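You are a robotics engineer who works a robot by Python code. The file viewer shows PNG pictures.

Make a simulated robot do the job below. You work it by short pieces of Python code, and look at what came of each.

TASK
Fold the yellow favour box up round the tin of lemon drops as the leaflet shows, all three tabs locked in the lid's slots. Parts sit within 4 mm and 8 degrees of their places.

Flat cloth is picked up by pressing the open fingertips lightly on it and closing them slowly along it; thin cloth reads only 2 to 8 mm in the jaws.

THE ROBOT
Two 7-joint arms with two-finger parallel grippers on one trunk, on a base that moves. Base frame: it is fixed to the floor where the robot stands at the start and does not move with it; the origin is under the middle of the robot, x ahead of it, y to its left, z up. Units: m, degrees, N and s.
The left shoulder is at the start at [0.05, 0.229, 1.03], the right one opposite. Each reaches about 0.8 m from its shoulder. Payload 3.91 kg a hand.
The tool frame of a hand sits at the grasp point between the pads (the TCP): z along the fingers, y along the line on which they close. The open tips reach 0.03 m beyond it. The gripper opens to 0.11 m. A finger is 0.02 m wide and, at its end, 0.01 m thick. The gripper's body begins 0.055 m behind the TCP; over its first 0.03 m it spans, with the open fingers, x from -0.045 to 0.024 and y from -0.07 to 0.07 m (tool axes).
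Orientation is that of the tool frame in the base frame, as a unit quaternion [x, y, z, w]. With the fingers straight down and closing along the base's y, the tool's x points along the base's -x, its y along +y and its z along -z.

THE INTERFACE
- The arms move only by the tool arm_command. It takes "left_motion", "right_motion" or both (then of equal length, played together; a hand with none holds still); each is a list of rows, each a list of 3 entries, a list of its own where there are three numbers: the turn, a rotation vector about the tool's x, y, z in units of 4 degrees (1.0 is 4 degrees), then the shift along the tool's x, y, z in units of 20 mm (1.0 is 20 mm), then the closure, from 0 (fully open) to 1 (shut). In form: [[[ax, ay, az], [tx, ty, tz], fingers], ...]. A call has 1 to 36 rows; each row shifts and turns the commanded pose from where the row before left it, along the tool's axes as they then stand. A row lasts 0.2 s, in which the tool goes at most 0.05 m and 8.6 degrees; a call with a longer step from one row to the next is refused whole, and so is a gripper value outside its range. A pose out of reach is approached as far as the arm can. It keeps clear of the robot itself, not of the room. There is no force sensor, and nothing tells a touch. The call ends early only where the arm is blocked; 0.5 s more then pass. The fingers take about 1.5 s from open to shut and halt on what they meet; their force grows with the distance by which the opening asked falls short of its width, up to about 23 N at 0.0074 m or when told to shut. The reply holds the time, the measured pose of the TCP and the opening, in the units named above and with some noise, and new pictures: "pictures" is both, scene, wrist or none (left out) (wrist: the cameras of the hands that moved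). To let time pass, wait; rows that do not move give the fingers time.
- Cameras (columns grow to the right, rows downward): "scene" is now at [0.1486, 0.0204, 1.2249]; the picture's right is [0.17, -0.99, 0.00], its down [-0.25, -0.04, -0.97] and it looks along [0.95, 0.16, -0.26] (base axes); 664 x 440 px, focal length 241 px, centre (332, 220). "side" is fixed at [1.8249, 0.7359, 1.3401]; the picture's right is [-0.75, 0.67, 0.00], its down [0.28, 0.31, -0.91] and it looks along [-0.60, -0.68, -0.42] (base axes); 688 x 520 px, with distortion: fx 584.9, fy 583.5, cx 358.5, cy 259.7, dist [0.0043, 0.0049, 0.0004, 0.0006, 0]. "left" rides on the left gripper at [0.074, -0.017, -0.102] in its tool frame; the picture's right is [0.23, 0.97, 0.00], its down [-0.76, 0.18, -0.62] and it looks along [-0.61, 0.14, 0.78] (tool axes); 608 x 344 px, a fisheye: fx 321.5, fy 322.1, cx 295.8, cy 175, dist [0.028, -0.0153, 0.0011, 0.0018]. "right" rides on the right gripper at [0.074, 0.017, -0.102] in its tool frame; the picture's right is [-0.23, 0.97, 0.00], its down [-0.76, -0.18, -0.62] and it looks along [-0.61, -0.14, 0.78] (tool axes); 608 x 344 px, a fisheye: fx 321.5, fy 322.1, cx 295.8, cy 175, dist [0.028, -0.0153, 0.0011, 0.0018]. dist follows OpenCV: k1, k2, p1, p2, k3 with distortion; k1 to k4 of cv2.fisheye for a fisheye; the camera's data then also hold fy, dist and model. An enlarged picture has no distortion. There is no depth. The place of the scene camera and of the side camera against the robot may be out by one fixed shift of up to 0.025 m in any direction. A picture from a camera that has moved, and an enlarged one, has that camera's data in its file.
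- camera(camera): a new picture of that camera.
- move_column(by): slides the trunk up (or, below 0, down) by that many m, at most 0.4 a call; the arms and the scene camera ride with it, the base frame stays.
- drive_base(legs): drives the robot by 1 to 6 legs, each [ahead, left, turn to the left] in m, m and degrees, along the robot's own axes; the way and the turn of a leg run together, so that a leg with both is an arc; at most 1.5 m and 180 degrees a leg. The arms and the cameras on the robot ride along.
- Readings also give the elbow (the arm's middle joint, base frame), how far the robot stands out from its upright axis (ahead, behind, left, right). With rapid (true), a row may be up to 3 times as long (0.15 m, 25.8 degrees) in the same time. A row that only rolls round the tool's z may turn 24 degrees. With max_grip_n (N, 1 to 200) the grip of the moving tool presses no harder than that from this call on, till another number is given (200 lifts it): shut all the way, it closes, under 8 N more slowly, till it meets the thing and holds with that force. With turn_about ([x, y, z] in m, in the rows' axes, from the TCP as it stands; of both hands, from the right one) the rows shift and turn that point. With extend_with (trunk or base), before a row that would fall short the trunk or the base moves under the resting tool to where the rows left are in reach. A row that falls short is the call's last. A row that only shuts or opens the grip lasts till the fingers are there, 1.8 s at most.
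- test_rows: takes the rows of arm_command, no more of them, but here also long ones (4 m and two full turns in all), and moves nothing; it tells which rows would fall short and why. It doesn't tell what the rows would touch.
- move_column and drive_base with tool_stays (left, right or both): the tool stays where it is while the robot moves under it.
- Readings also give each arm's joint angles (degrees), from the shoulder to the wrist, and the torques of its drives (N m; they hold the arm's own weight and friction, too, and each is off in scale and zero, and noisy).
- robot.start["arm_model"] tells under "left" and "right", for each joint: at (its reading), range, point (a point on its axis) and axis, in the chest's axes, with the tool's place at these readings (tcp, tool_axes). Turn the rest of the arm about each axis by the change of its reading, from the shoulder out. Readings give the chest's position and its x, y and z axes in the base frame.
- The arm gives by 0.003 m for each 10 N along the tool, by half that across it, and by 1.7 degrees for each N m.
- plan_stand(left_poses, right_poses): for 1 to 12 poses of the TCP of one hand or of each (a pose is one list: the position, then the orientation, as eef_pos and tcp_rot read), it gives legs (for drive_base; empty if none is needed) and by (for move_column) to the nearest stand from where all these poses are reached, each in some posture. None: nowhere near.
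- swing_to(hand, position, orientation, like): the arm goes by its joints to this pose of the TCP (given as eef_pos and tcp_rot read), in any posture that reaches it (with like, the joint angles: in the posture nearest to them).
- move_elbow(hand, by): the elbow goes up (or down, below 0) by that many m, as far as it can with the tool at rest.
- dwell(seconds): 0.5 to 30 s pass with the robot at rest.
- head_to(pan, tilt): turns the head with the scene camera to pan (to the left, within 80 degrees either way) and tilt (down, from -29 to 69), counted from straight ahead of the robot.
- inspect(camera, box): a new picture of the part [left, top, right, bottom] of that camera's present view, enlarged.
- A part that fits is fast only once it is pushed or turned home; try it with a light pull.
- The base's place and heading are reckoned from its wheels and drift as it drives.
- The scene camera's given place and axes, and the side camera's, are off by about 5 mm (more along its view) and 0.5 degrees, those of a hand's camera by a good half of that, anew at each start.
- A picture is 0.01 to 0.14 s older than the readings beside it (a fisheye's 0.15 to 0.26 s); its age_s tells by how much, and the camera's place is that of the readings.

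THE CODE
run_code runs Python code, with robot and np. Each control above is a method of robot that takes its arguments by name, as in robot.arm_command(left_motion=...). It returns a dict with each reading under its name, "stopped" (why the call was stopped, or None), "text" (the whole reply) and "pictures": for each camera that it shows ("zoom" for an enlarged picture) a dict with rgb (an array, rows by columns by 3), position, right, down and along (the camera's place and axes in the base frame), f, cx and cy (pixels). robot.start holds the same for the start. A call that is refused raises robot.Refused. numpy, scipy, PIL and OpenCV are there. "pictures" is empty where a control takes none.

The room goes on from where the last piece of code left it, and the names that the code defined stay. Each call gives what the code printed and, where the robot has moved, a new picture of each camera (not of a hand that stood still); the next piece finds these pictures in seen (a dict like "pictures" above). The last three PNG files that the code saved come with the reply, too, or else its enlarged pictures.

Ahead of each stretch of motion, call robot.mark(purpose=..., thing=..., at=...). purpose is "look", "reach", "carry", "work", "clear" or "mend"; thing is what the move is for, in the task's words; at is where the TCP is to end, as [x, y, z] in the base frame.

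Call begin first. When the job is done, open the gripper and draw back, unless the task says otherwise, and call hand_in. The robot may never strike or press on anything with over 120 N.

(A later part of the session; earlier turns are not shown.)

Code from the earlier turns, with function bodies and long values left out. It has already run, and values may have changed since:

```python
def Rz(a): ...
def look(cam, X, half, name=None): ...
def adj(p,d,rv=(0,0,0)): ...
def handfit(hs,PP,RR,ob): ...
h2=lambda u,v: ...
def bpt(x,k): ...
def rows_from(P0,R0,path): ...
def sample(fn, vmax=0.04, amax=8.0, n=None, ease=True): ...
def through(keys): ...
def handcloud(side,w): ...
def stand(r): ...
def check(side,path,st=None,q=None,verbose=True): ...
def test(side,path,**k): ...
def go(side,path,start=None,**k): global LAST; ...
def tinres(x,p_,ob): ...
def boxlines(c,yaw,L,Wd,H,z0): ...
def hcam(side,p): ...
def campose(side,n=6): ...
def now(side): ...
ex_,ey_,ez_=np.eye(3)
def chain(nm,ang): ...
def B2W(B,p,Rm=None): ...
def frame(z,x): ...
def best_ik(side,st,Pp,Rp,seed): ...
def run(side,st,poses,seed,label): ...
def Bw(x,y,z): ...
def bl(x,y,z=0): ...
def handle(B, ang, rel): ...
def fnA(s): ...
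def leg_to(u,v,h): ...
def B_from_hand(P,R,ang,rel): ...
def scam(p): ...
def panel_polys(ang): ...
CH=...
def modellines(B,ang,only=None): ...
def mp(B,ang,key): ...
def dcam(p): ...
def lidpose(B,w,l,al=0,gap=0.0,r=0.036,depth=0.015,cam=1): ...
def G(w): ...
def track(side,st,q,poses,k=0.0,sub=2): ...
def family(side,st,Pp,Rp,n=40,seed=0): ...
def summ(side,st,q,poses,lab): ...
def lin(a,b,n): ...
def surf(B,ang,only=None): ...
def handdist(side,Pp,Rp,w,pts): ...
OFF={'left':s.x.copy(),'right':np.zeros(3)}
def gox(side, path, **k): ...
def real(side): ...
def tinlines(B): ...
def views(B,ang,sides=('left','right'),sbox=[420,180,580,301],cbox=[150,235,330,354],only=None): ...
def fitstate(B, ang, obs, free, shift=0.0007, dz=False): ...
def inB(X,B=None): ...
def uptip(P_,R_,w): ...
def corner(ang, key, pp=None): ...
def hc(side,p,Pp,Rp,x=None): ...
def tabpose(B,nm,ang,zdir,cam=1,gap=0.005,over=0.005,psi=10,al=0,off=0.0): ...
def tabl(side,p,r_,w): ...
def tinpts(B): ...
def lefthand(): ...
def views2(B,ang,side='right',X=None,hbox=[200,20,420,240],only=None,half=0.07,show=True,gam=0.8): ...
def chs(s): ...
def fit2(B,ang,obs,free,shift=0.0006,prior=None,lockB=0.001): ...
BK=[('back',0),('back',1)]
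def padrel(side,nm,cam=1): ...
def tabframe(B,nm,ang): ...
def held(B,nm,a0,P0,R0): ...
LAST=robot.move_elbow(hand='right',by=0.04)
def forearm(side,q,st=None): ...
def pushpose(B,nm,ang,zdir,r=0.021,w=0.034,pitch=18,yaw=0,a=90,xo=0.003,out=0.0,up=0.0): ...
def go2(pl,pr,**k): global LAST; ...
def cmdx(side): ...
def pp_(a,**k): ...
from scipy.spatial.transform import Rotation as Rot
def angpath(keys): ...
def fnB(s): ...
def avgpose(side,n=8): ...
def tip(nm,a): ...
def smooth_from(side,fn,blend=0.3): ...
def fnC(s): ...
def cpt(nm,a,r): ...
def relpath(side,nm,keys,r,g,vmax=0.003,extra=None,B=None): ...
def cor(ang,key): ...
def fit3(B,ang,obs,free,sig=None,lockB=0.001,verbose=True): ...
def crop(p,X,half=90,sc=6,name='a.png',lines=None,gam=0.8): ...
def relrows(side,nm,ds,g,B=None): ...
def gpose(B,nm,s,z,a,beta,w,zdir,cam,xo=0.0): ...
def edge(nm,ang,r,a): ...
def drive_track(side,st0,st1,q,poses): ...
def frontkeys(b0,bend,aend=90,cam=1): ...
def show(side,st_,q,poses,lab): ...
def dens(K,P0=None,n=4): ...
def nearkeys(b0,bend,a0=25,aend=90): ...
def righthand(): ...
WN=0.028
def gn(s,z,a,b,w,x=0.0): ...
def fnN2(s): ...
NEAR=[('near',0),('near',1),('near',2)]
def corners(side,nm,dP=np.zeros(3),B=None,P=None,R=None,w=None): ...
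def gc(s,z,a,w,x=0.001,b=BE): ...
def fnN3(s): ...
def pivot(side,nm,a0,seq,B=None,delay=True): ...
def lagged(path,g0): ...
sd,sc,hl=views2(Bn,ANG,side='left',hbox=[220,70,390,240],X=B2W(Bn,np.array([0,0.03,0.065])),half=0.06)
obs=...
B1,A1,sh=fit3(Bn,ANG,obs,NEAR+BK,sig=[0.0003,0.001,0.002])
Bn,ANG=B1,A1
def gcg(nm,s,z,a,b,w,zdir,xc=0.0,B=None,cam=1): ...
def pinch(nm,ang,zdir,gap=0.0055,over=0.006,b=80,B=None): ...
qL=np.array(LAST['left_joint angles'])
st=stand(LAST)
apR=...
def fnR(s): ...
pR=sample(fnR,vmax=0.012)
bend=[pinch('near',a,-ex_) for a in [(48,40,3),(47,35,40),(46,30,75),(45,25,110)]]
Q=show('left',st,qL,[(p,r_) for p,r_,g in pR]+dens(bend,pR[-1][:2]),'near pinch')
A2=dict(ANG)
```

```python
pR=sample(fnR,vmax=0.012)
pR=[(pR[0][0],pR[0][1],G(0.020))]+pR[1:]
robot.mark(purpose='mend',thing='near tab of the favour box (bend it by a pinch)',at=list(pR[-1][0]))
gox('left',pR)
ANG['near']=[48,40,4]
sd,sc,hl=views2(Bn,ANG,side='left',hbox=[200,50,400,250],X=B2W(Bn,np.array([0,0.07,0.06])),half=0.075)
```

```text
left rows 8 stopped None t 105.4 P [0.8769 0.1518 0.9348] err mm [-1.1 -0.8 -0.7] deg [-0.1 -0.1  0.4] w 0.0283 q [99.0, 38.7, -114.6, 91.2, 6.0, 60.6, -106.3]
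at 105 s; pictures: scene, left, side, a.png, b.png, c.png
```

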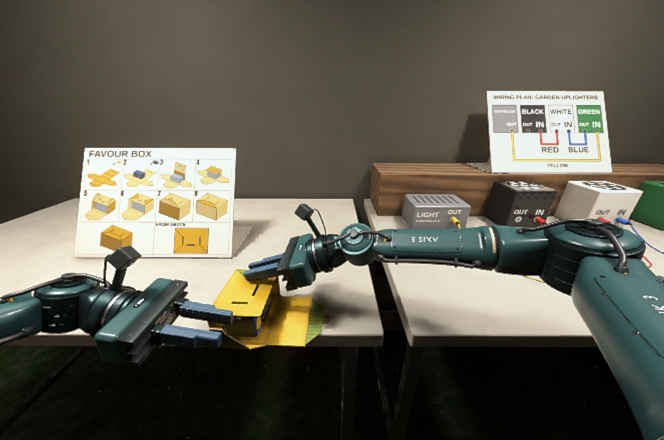

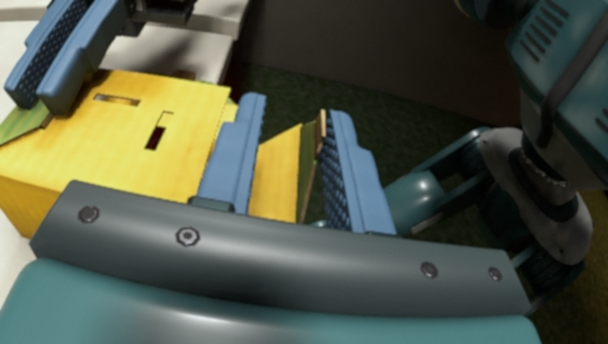

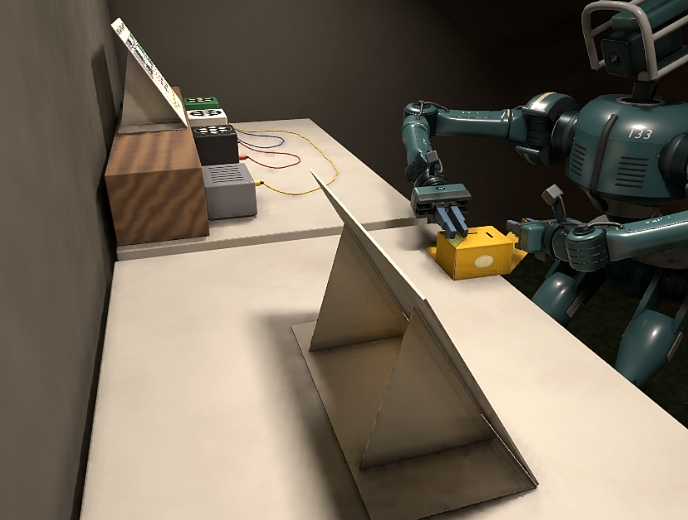

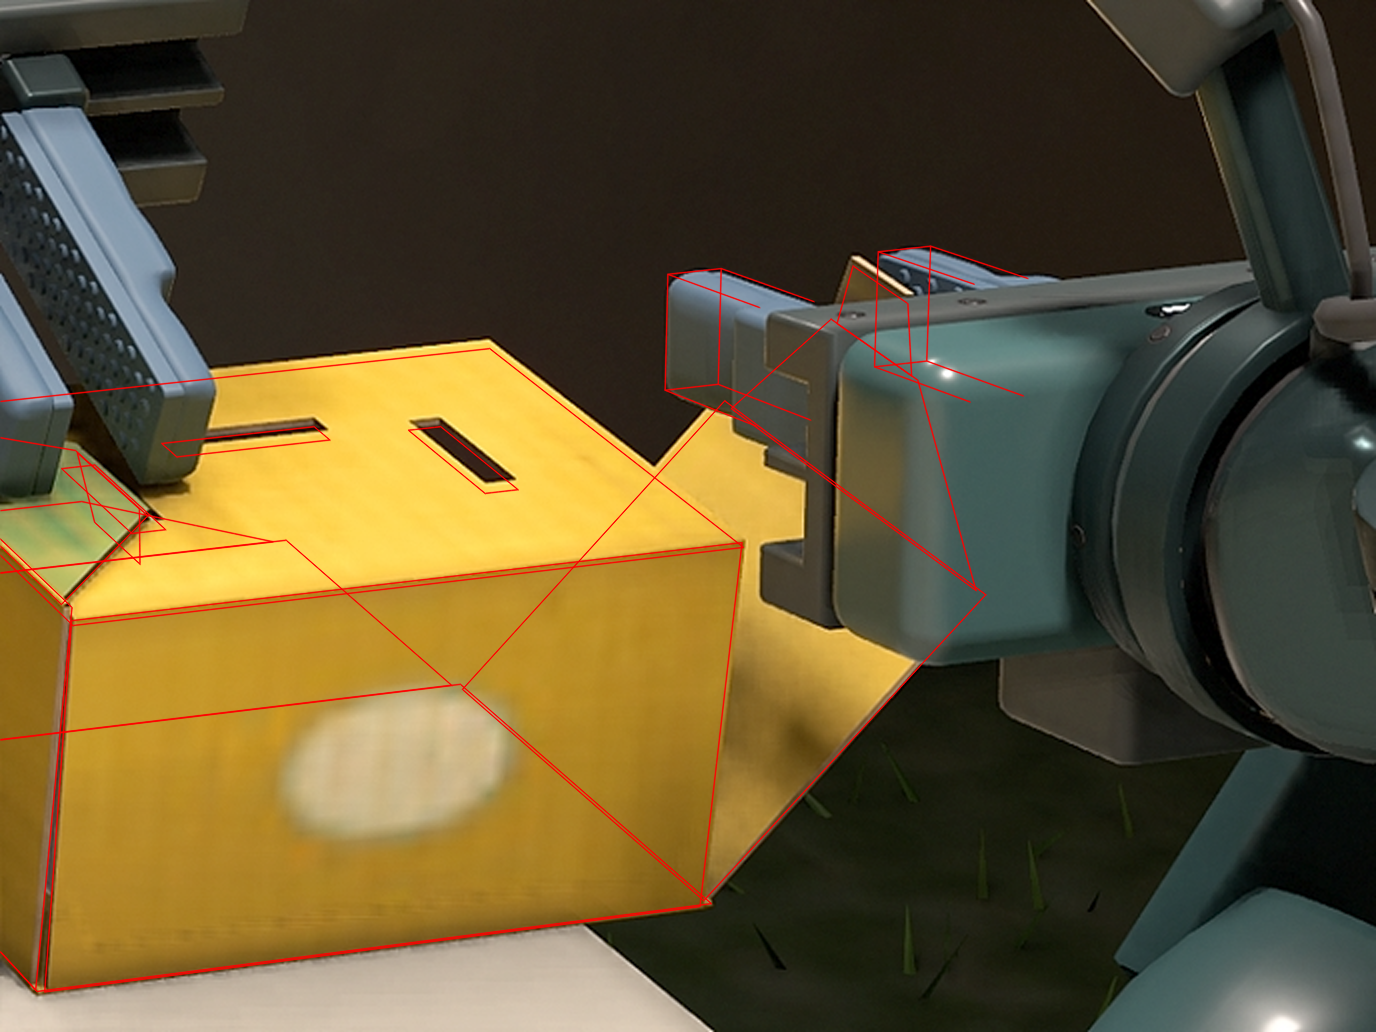

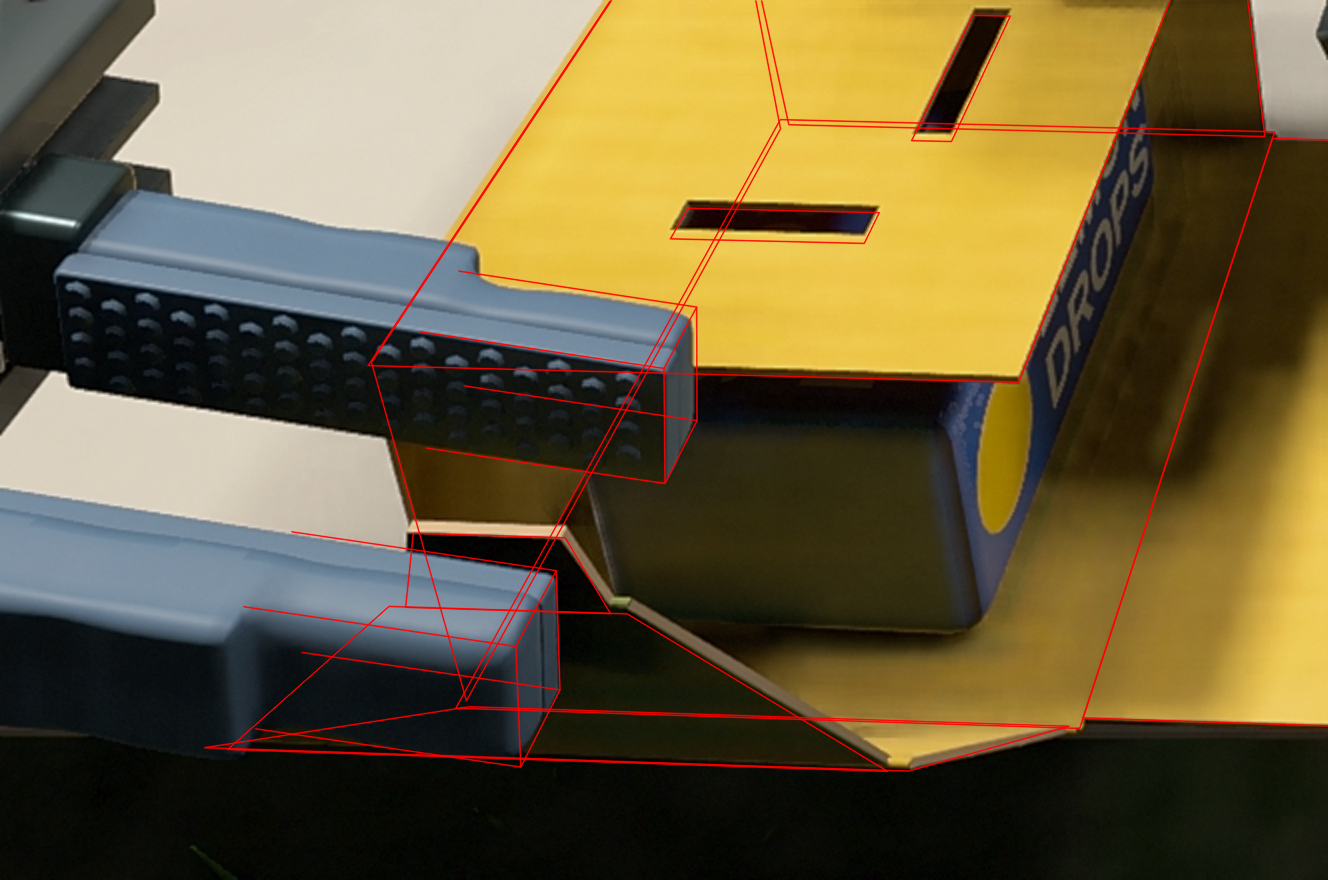

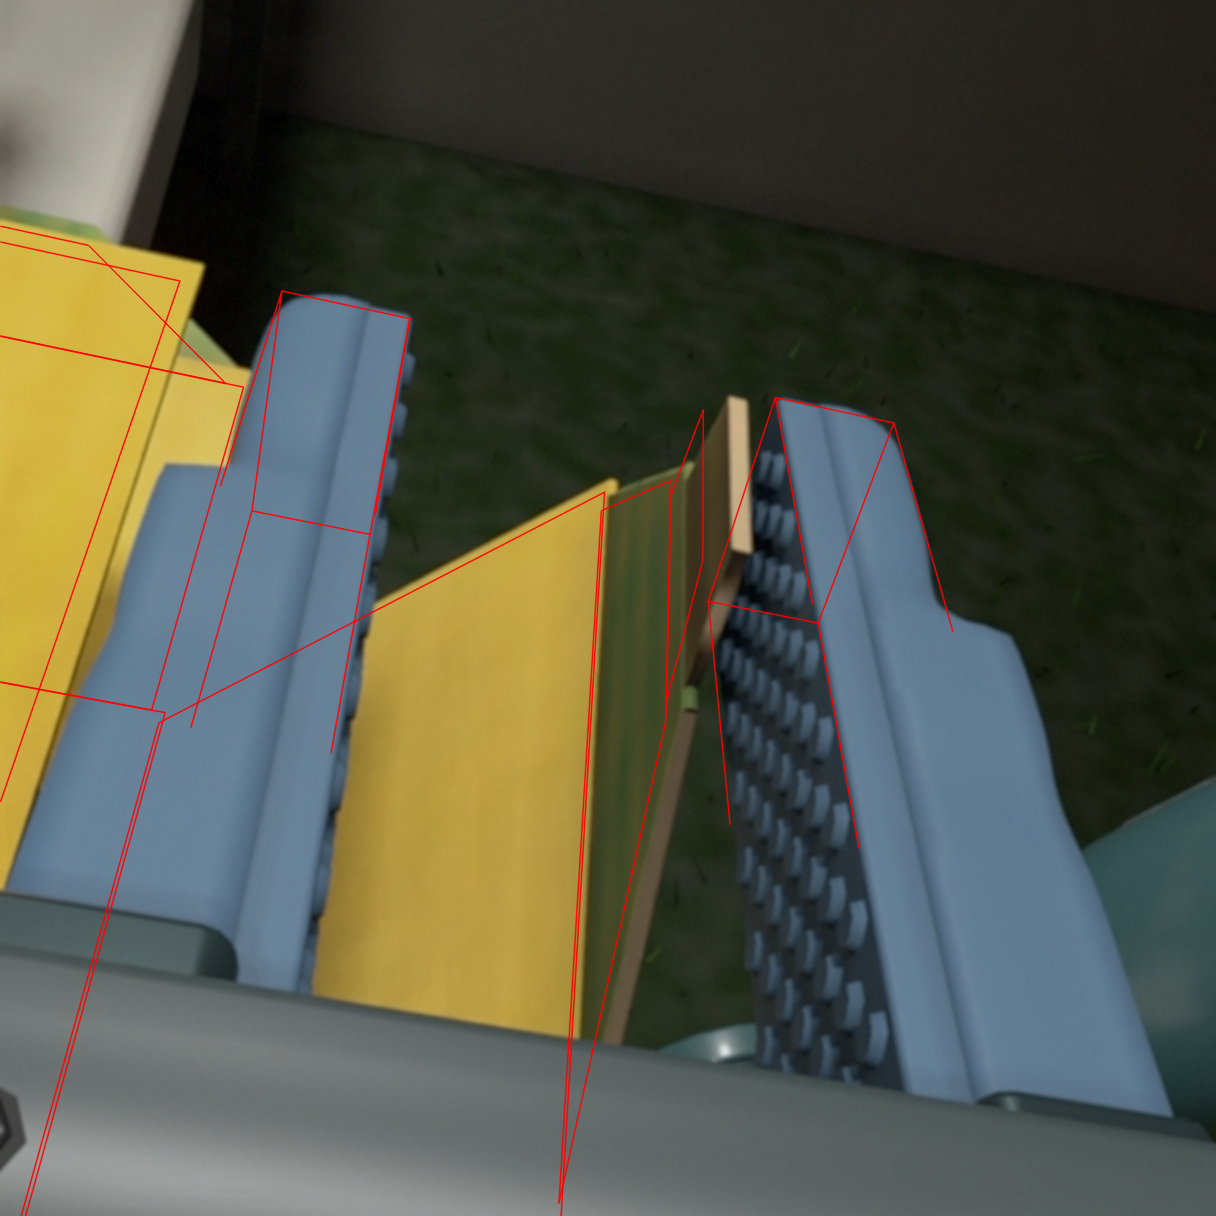

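```python
obs=[(sd,{('near2',1,'m'):(854,258),('base',1):(38,992),('base',0):(711,905),('back1',0,'o'):(742,543),('back1',1,'o'):(489,340),('sn',3):(515,479)}),
(sc,{('near2',1,'m'):(560,530),('near2',2,'m'):(412,526),('near1',1,'m'):(620,602),('near0',1,'m'):(899,762),('back1',1,'o'):(1019,376),('sn',0):(686,202),('sn',2):(869,233)}),
(hl,{('near2',1,'m'):(738,398),('near2',2,'m'):(742,552),('near1',2,'m'):(690,708),('near1',1,'m'):(689,464),('near0',1,'m'):(611,480),('back1',1,'o'):(205,263)})]
B1,A1,sh=fit3(Bn,ANG,obs,NEAR+BK,sig=[0.0003,0.001,0.003])
print(corners('left','near',sh[2],B1), corners('left','near',B=B1))
print(np.array(chain('near',A1['near'])[0])*1000)
```

```text
B [ 0.9551  0.0946  0.8492 63.5552] {'back': [91.6, 88.0], 'front': [0.0, 0.0, 0.0], 'near': [49.8, 37.8, -0.2], 'far': [90.9, 86.5, 80.0]} maxres 3.3 shift(box) [[0.0, 0.0, 0.1], [-0.2, 0.1, 0.7], [0.4, -2.3, -0.5]]
[array([ -7.5, 108.9,  69.7]), array([-7.3, 80.6, 69.8])] [array([ -7.9, 111.2,  70.3]), array([-7.7, 82.9, 70.3])]
[[  0.      60.7     -0.6   ]
 [  0.     104.5312  51.2578]
 [  0.     105.6483  78.2347]
 [  0.     106.1854  90.0225]]
at 105 s; pictures: none, as the robot has not moved
```

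```python
Bn=(Bn+B1)/2; ANG['near']=A1['near']; ANG['back']=[90.7,89.1]
dP=sh[2]*0.7
a0=(49.8,37.8,1.5)
Pp,Rp=pinch('near',a0,-ex_); Pp=Pp-dP
P0,R0=real('left'); o=Rz(Bn[3])@ey_
pP=[]
for f,fz,w_ in [(0.3,0.35,0.0215),(0.65,0.78,0.0145),(1,1,0.007)]:
    d=Pp-P0; pP.append((P0+(d-ez_*d[2])*f+ez_*d[2]*fz,Rot.from_rotvec(Rot.from_matrix(Rp@R0.T).as_rotvec()*f).as_matrix()@R0,G(w_)))
pP=lagged(pP,G(WN)); pP[-1]=(Pp,Rp,G(0.007)); pP.append((Pp,Rp,1.0))
apB=angpath([(0,*a0),(0.4,48,33,45),(1,45,25,110)])
def fnBd(s):
    p,r_=pinch('near',apB(s),-ex_); return p-dP,r_,1.0
pBd=sample(fnBd,vmax=0.006,amax=8.0)
print(len(pP),len(pBd))
test('left',[(p-OFF['left'],r_,g) for p,r_,g in pP+pBd])
robot.mark(purpose='work',thing='near tab of the favour box',at=list(pBd[-1][0]))
gox('left',pP+pBd,max_grip_n=10)
ANG['near']=[45,25,110]
print(forearm('left',np.array(LAST['left_joint angles'])),LAST['left_joint torques'])
sd,sc,hl=views2(Bn,ANG,side='left',hbox=[200,50,400,250],X=B2W(Bn,np.array([0,0.07,0.06])),half=0.075)
```

```text
5 13
every row is in reach
left rows 18 stopped None t 110.1 P [0.8771 0.1535 0.9221] err mm [ 1.3 -0.2 -0.5] deg [ 0.1  0.2 -0.2] w 0.0004 q [98.5, 28.7, -125.3, 79.0, 20.6, 79.9, -28.9]
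27.0 [13.58, -1.39, 5.6, -1.43, 0.83, 0.6, -0.15]
at 110 s; pictures: scene, left, side, a.png, b.png, c.png
```

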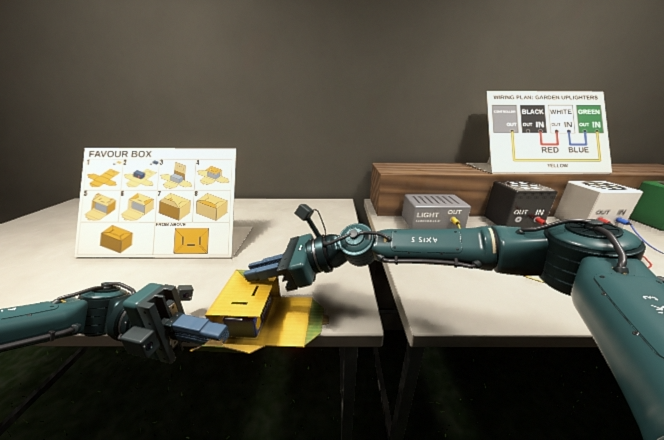

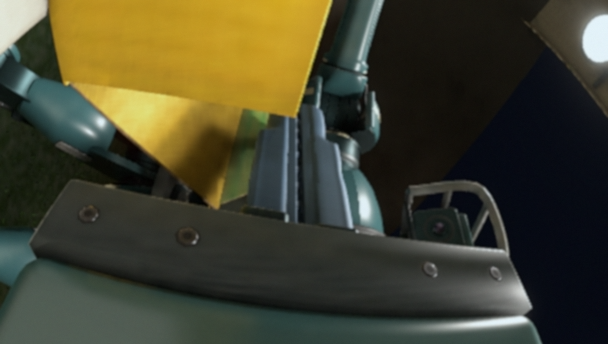

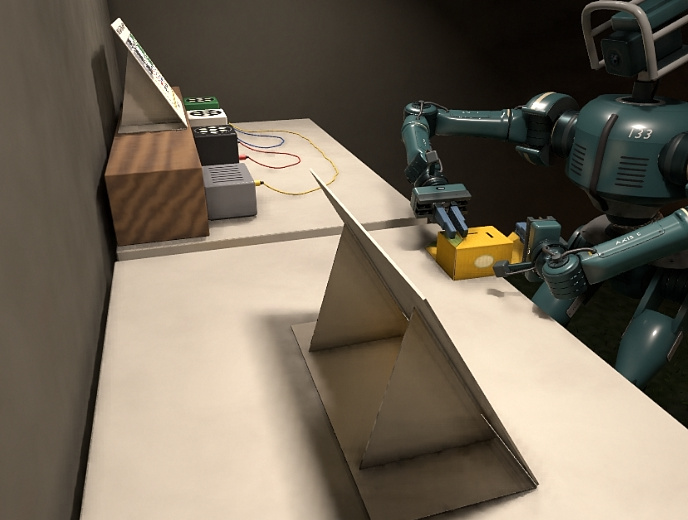

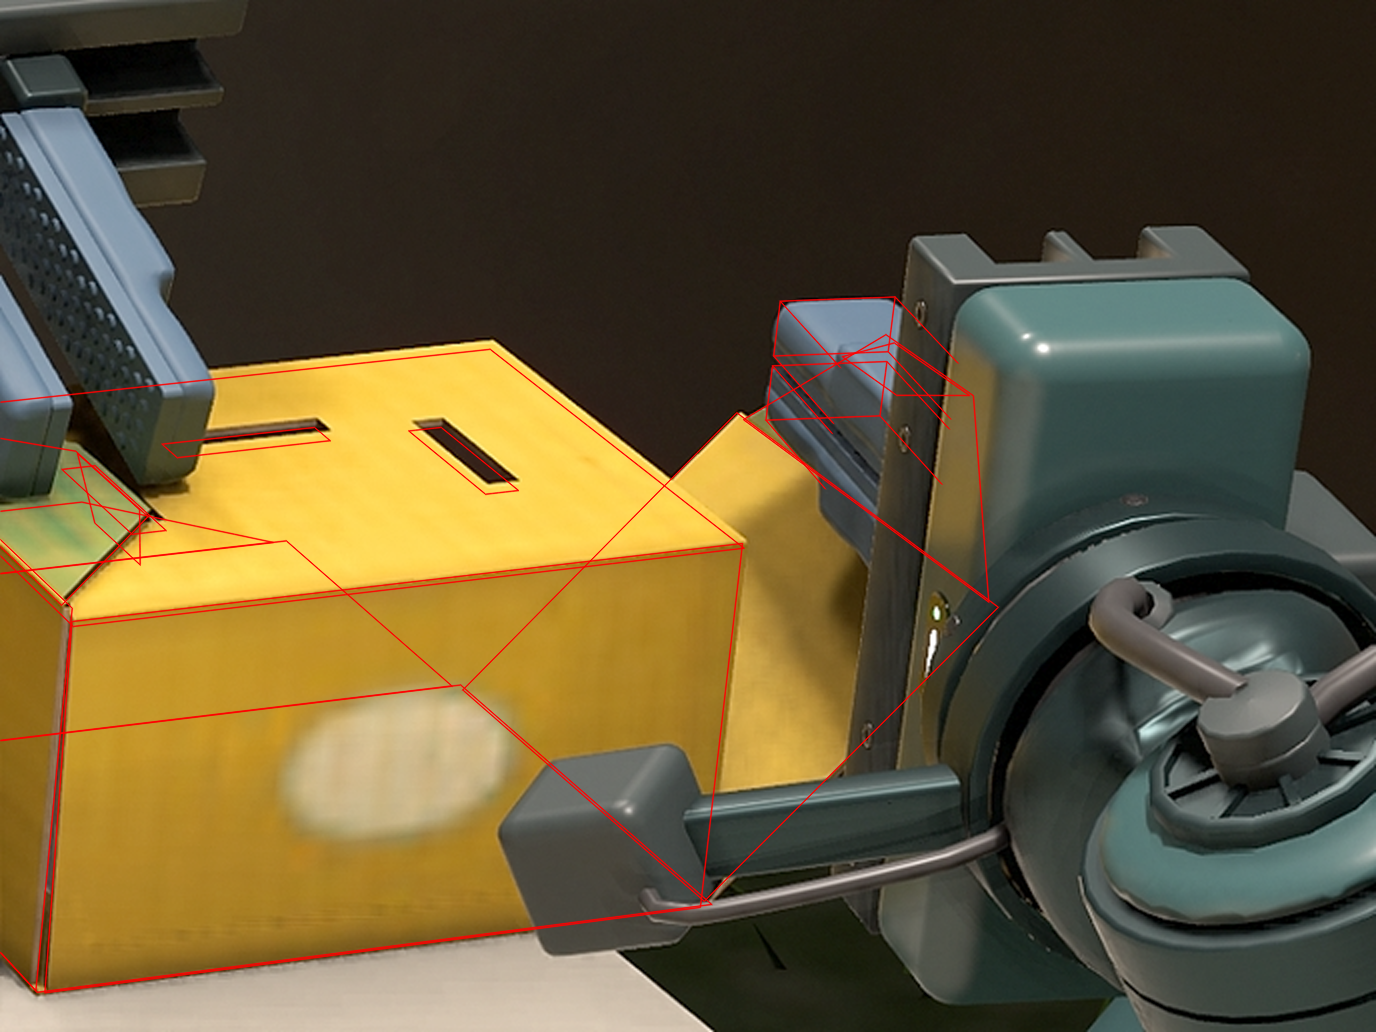

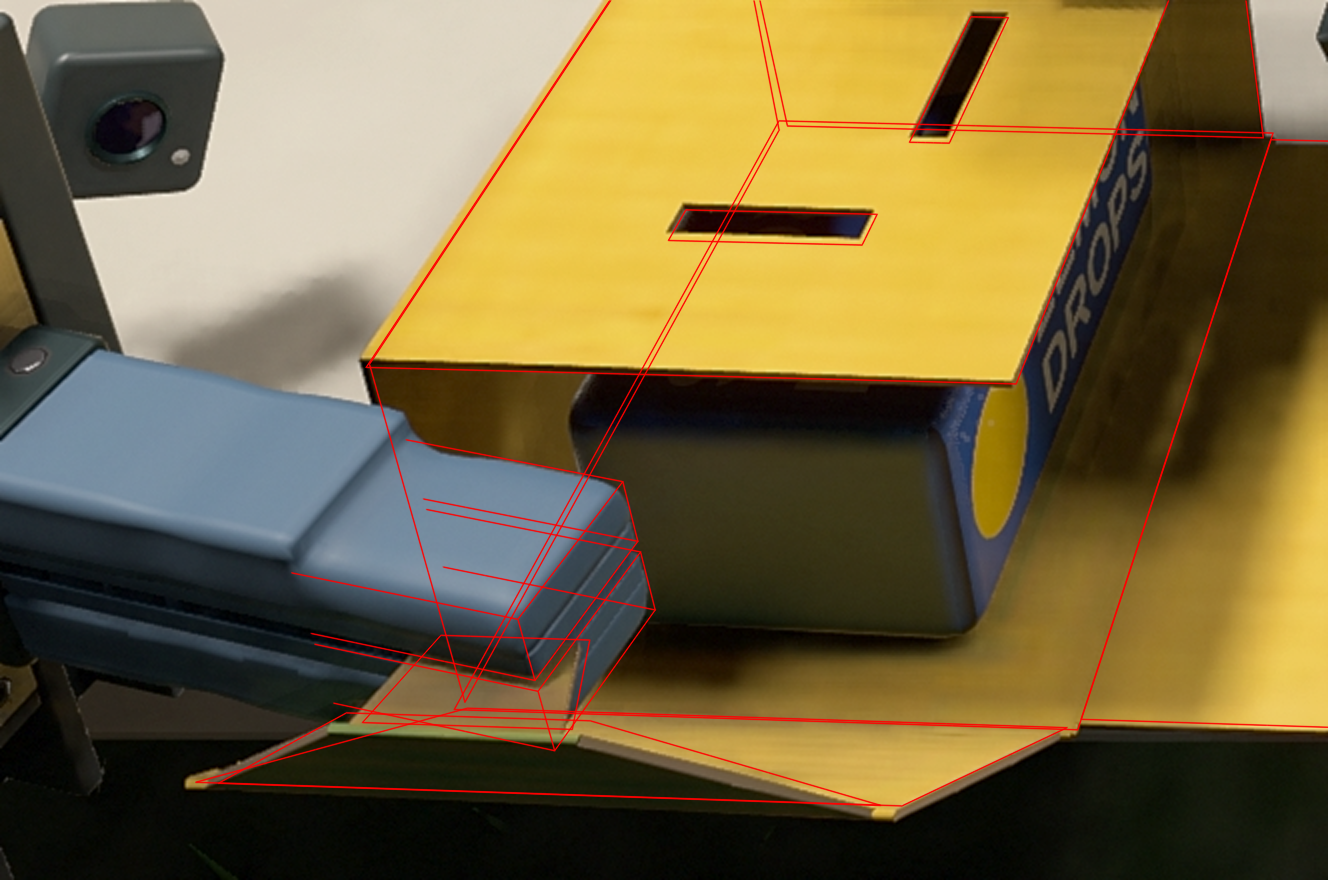

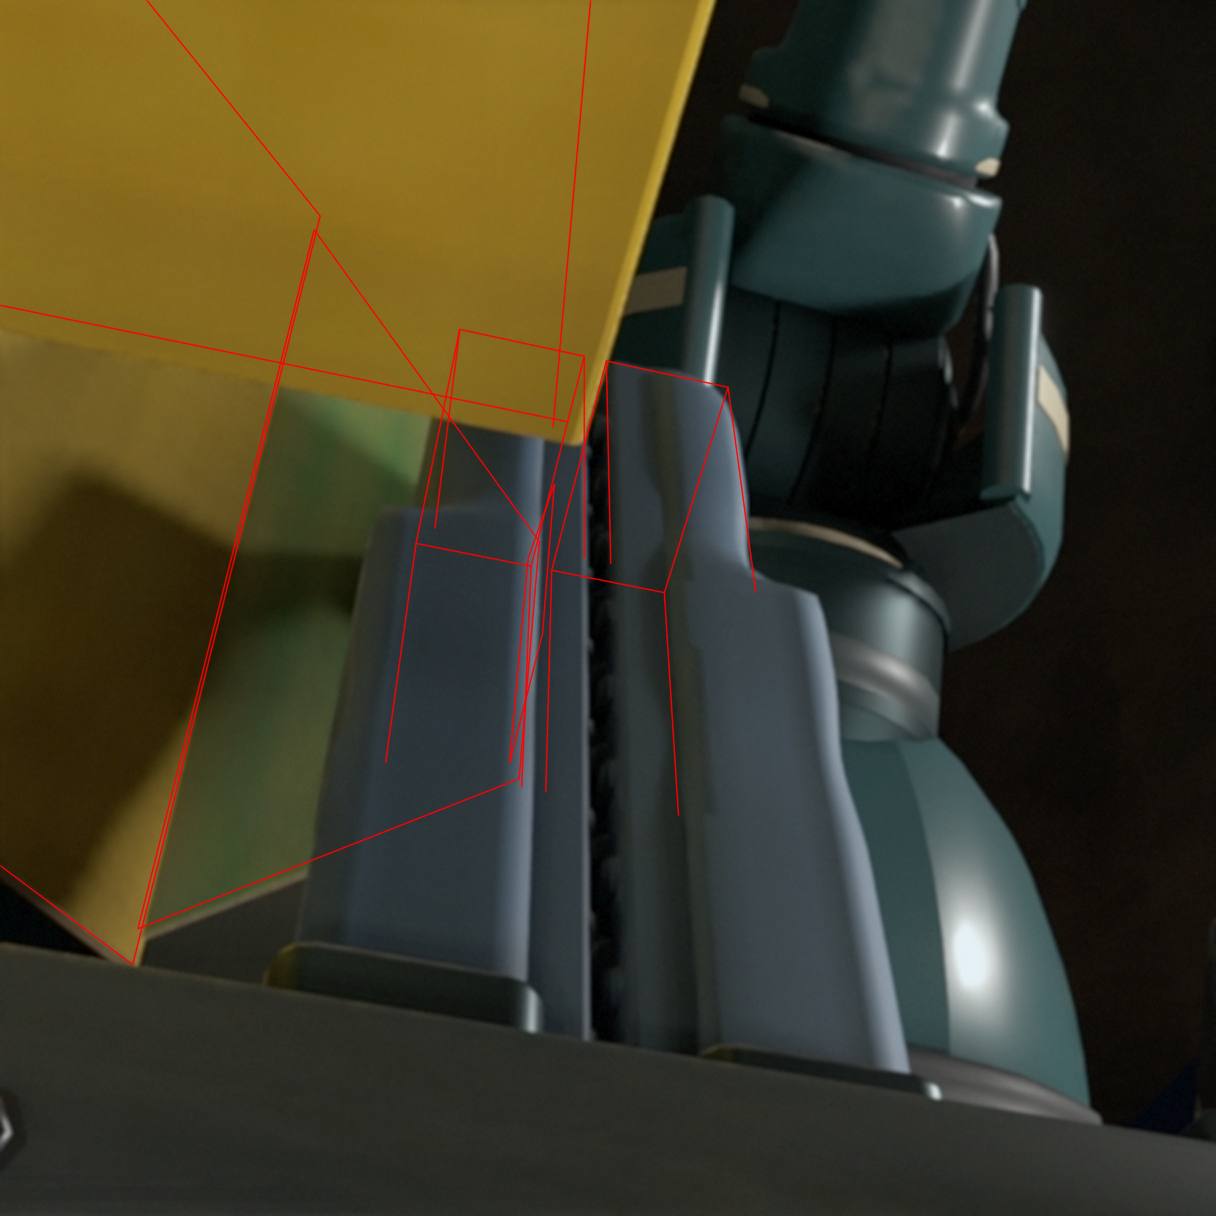

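```python
BE=46; WP=0.026
rest=(49,36,58)
apU=angpath([(0,45,25,110),(1,48,33,66)])
def fnU(s):
    p,r_=pinch('near',apU(s),-ex_); return p-dP,r_,1.0
pU=sample(smooth_from('left',fnU,blend=1.0),vmax=0.006,amax=8.3,ease=False)
def pushN(a,r,b,xc,out=0.0):
    e=edge('near',(a[0],a[1],90),r,90); return gcg('near',e[0]+out,e[1],90,b,WP,-ex_,xc)
k0=pU[-1][:2]; k1=pushN(rest,0.018,70,0.003,out=0.004)
mid=lin(k0,k1,2)[0]; mid=(mid[0]+ez_*0.002,mid[1])
pV=sample(through([(0,*k0,G(0.01)),(0.5,*mid,G(WP)),(1,*k1,G(WP))]),vmax=0.008,amax=8.3,ease=False)
pV=[(p,r_,G(w_)) for (p,r_,g),w_ in zip(pV,[0.014,WP]+[WP]*20)]
for rs in [rest,(52,38,52),(47,33,64)]:
    A2=dict(ANG); A2['near']=list(rs); pts=surf(Bn,A2,only=['near'])
    print([ (handdist('left',p,r_,0.11*(1-g),pts)['f+'],handdist('left',p,r_,0.11*(1-g),pts)['f-']) for p,r_,g in pV])
apW=angpath([(0,49,36,0.018,70,0.003,0.004),(0.1,51,37,0.0175,68,0.002,0),(0.75,88,45,0.0165,50,0,0),(1,90.3,62,0.016,BE,-0.001,0)])
def fnW(s):
    v=apW(s); return (*pushN(v[:2],v[2],v[3],v[4],v[5]),G(WP))
pW=sample(fnW,vmax=0.010)
print(len(pU),len(pV),len(pW),corners('left','near',P=pW[-1][0],R=pW[-1][1],w=WP))
qL=np.array(LAST['left_joint angles'])
Q=show('left',stand(LAST),qL,[(p,r_) for p,r_,g in pU+pV+pW],'push')
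print(handdist('left',pW[-1][0],pW[-1][1],WP,righthand()))
test('left',[(p-OFF['left'],r_,g) for p,r_,g in pU+pV+pW])
```

```text
[(7.7, 4.3), (12.1, 9.7), (10.4, 11.1), (8.8, 11.3), (7.2, 11.5), (5.9, 11.7), (5.0, 11.6)]
[(9.3, -0.0), (14.4, 5.5), (13.5, 7.6), (12.4, 7.8), (11.4, 7.5), (10.6, 7.1), (10.1, 6.6)]
[(7.1, 6.1), (11.0, 12.6), (8.4, 13.3), (5.9, 14.1), (3.8, 14.8), (2.1, 15.3), (0.9, 15.5)]
5 7 9 [array([ 1. , 46.5, 75.3]), array([ 1. , 20.5, 75.3])]
push margin [57, 46, 23, 51, 145, 36, 77] min|j6| 59.0 maxstep 6.0 fore 34.0 end [113, 23, -118, 78, -18, 64, -82]
{'body': 70.4, 'cam': 103.7, 'f+': 68.1, 'f-': 26.2}
every row is in reach
at 110 s; pictures: scene, side
```

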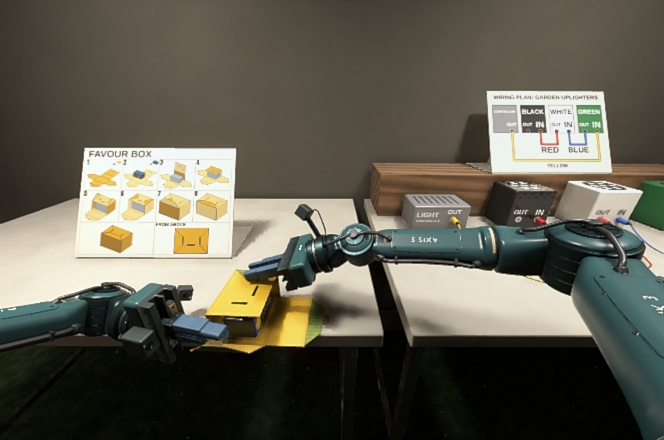

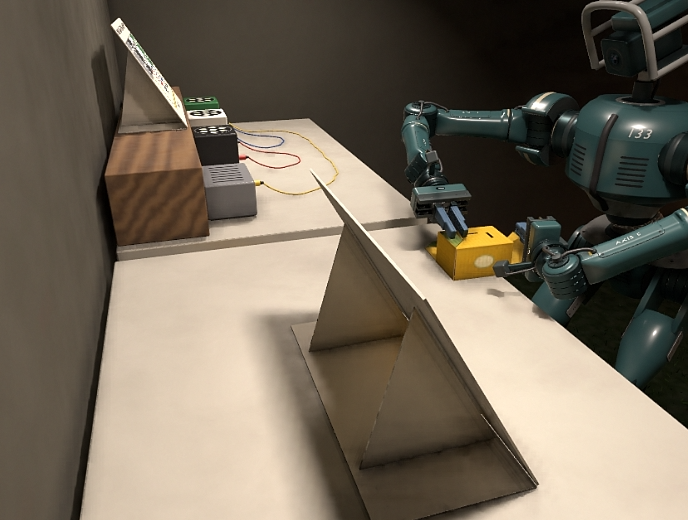

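```python
robot.mark(purpose='work',thing='near side wall and flap of the favour box',at=list(pW[-1][0]))
gox('left',pU+pV+pW,max_grip_n=15)
ANG['near']=[90.3,62,58]
sd,sc,hl=views2(Bn,ANG,side='left',hbox=[220,70,390,240],X=B2W(Bn,np.array([0,0.03,0.065])),half=0.06)
```

```text
left rows 21 stopped None t 114.8 P [0.9316 0.1202 0.9553] err mm [-0.2  0.9  2.5] deg [ 0.  -0.1 -0.3] w 0.0257 q [111.7, 23.0, -115.3, 76.8, -20.5, 65.1, -80.2]
at 115 s; pictures: scene, left, side, a.png, b.png, c.png
```

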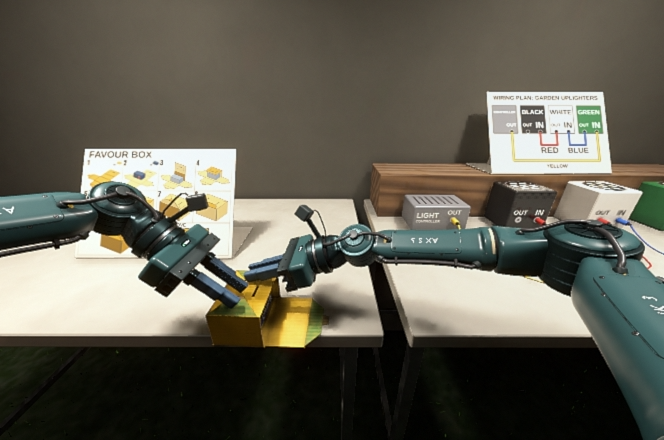

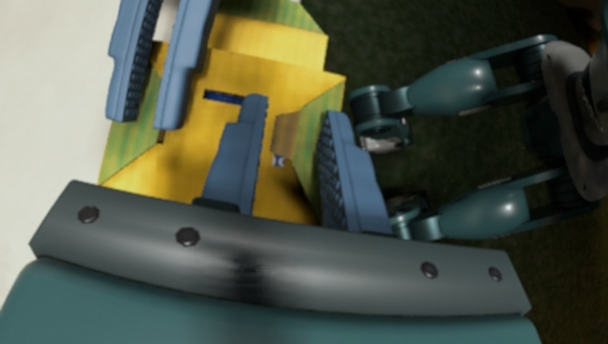

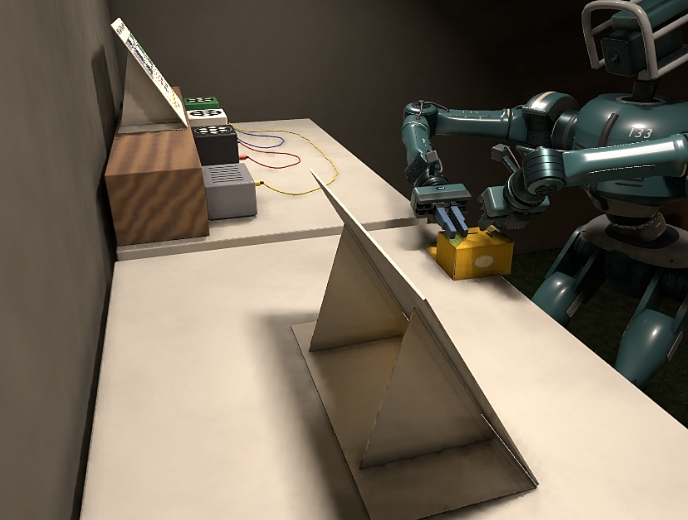

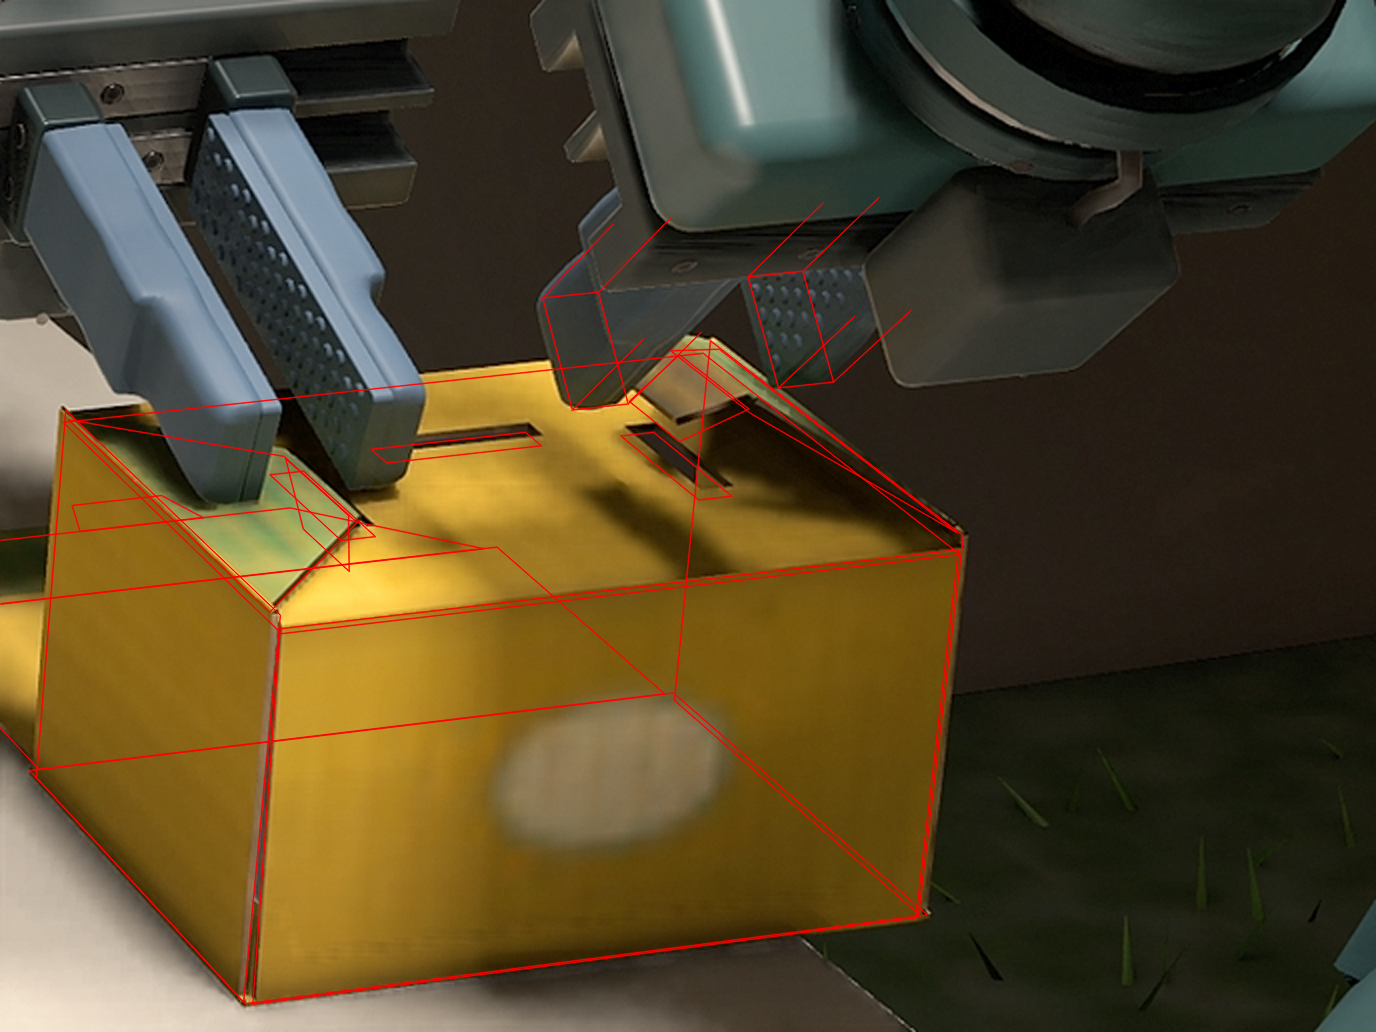

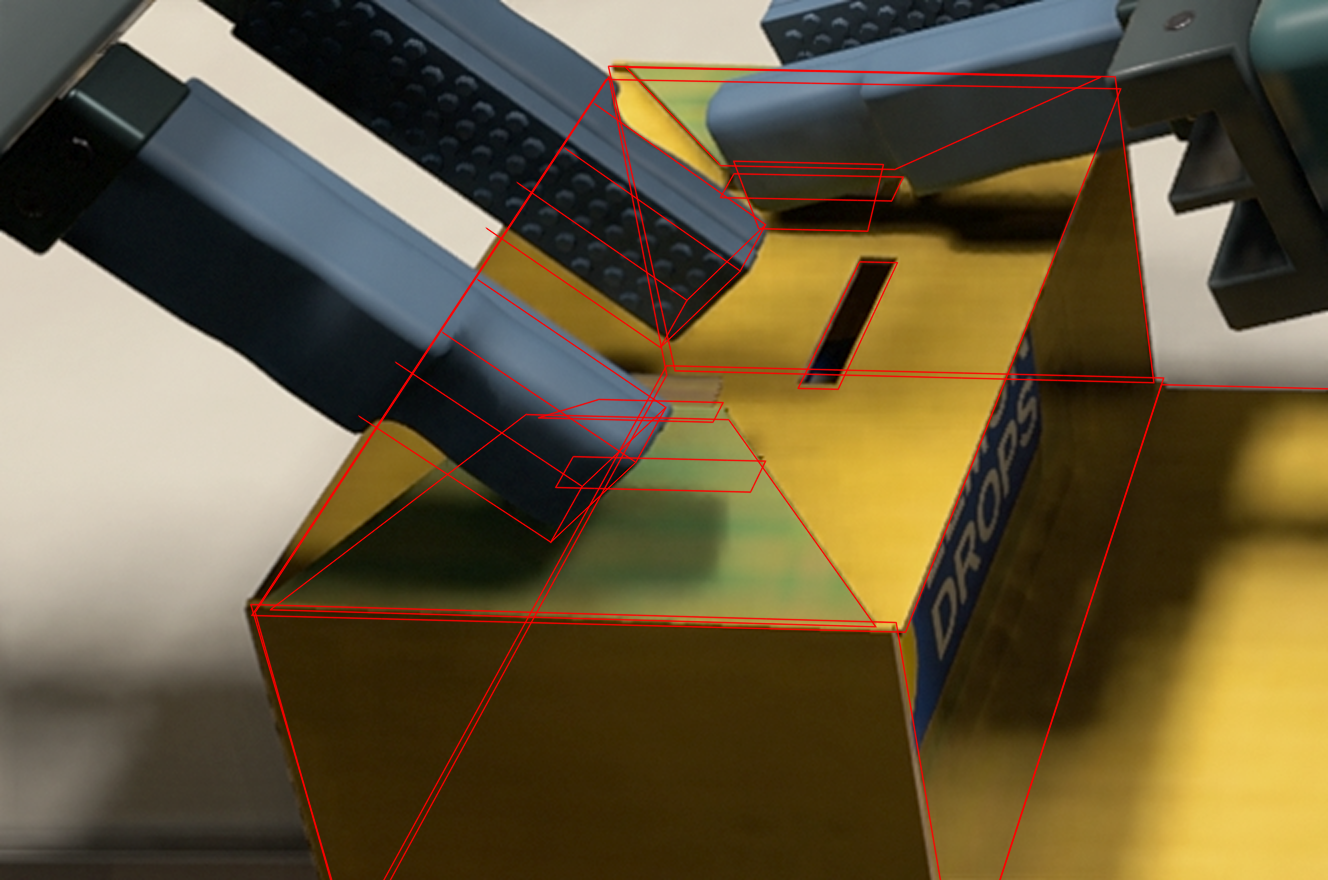

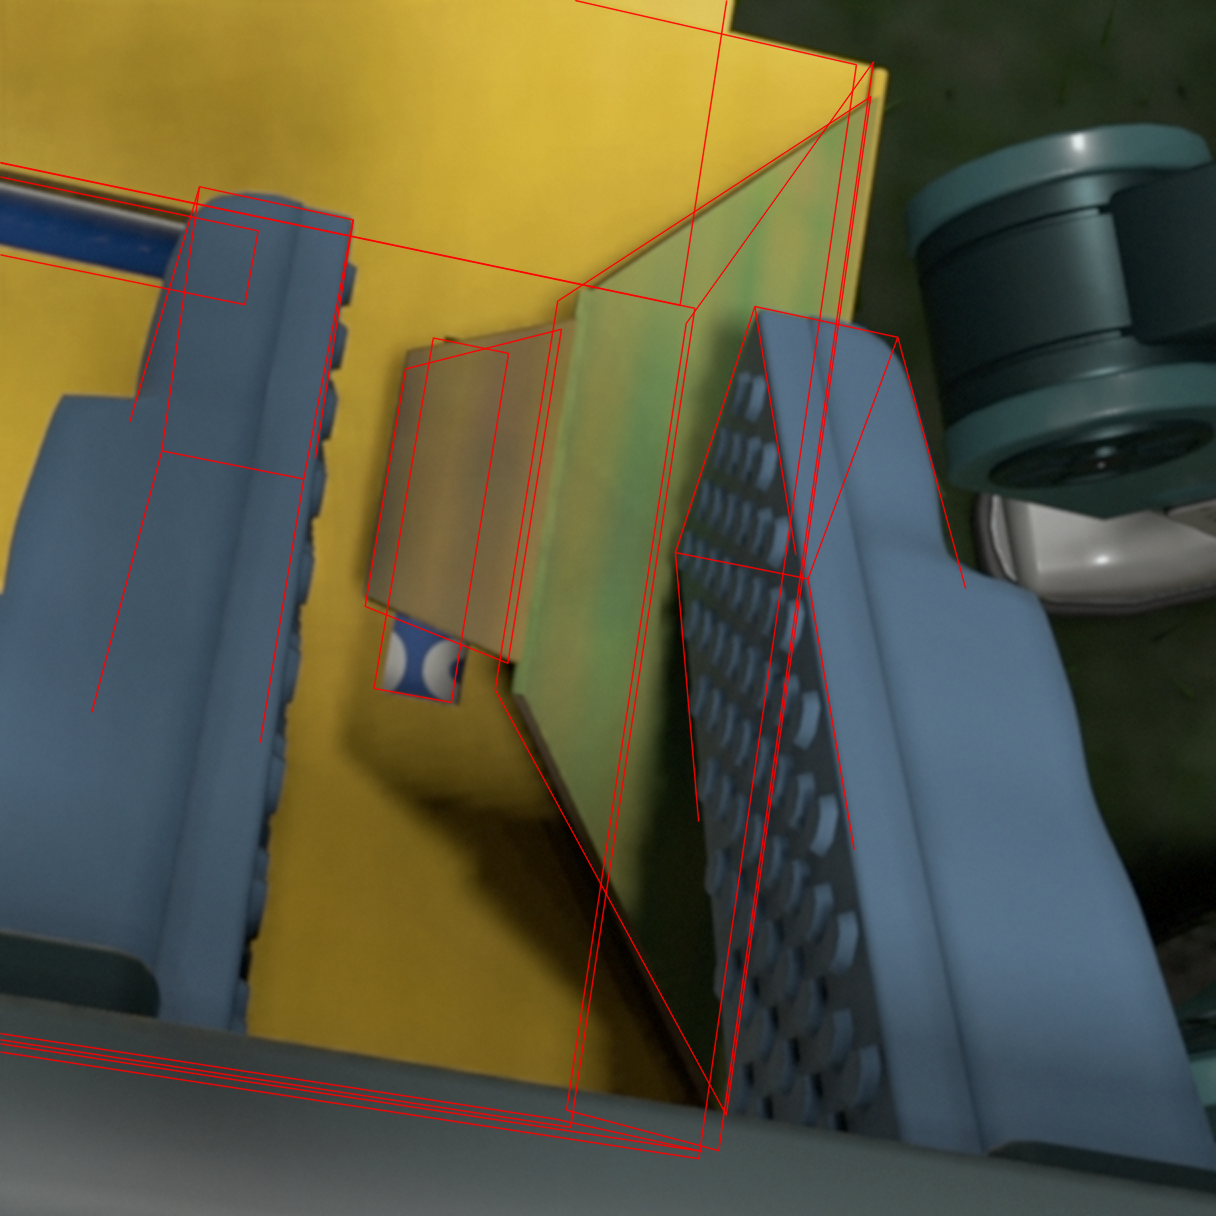

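```python
obs=[(sd,{('near2',2,'m'):(677,420),('near2',1,'o'):(634,385),('near1',2,'m'):(755,399),('near0',2,'m'):(965,535),('base',1):(245,1003),('base',0):(928,916),('back1',3,'o'):(281,627),('far0',2,'m'):(62,409),('base',2):(29,771),('sn',1):(624,426),('sn',3):(731,485)}),
(sc,{('near2',1,'o'):(722,376),('near1',1,'o'):(728,410),('near0',2,'m'):(249,601),('near0',1,'m'):(897,628),('far0',1,'m'):(613,66),('sF',0):(862,257),('sF',1):(897,258)}),
(hl,{('near2',1,'o'):(406,352),('near2',2,'o'):(367,596),('near1',1,'o'):(582,288),('near1',2,'o'):(517,694),('near0',1,'m'):(881,70),('sn',3):(460,704),('sn',0):(380,690)})]
B1,A1,sh=fit3(Bn,ANG,obs,NEAR,sig=[0.0003,0.001,0.003])
print(corners('left','near',sh[2],B1), corners('left','near',B=B1))
print(np.array(chain('near',A1['near'])[0])*1000)
print(cor(A1,('sn',0)),cor(A1,('sn',2)))
```

```text
B [ 0.9546  0.0944  0.8492 63.2695] {'back': [90.7, 89.1], 'front': [0.0, 0.0, 0.0], 'near': [91.0, 57.0, 57.2], 'far': [90.9, 86.5, 80.0]} maxres 3.0 shift(box) [[-0.0, 0.0, -0.0], [0.6, -0.3, -0.2], [-0.2, -0.2, -0.4]]
[array([ 1.5, 46.5, 77.4]), array([ 1.5, 20.8, 77.4])] [array([ 1.6, 46.7, 77.8]), array([ 1.7, 21. , 77.8])]
[[ 0.     60.7    -0.6   ]
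 [ 0.     59.528  67.2899]
 [ 0.     36.6435 81.6183]
 [ 0.     25.9624 76.6029]]
[0.0134 0.0287 0.0659] [-0.0146  0.0347  0.066 ]
at 115 s; pictures: none, as the robot has not moved
```

```python
Bn,ANG=B1,A1
seq=[(90,0.026,0.1,-1.9),(90,0.0218,0.2,-1.9),(90,0.0177,0.3,-1.9),(90,0.0136,0.3,-1.9)]
pT=lagged(pivot('left','near',90,seq),G(WP))
robot.mark(purpose='work',thing='near tab of the favour box',at=list(pT[-1][0]))
gox('left',pT)
ANG['near']=[90.5,63,95]
sd,sc,hl=views2(Bn,ANG,side='left',hbox=[220,70,390,240],X=B2W(Bn,np.array([0,0.03,0.065])),half=0.06)
Xs=B2W(Bn,np.array([0.005,0.033,0.07])); crop(sd,Xs,half=70,sc=8,name='b.png',gam=0.55)
```

```text
left rows 5 stopped None t 116.3 P [0.9271 0.1228 0.9522] err mm [ 1.2 -0.3 -1.2] deg [ 0.1 -0.1  0. ] w 0.0133 q [112.9, 23.9, -116.6, 79.1, -19.6, 63.8, -80.6]
origin 281 153
at 116 s; pictures: scene, left, side, a.png, c.png, b.png
```

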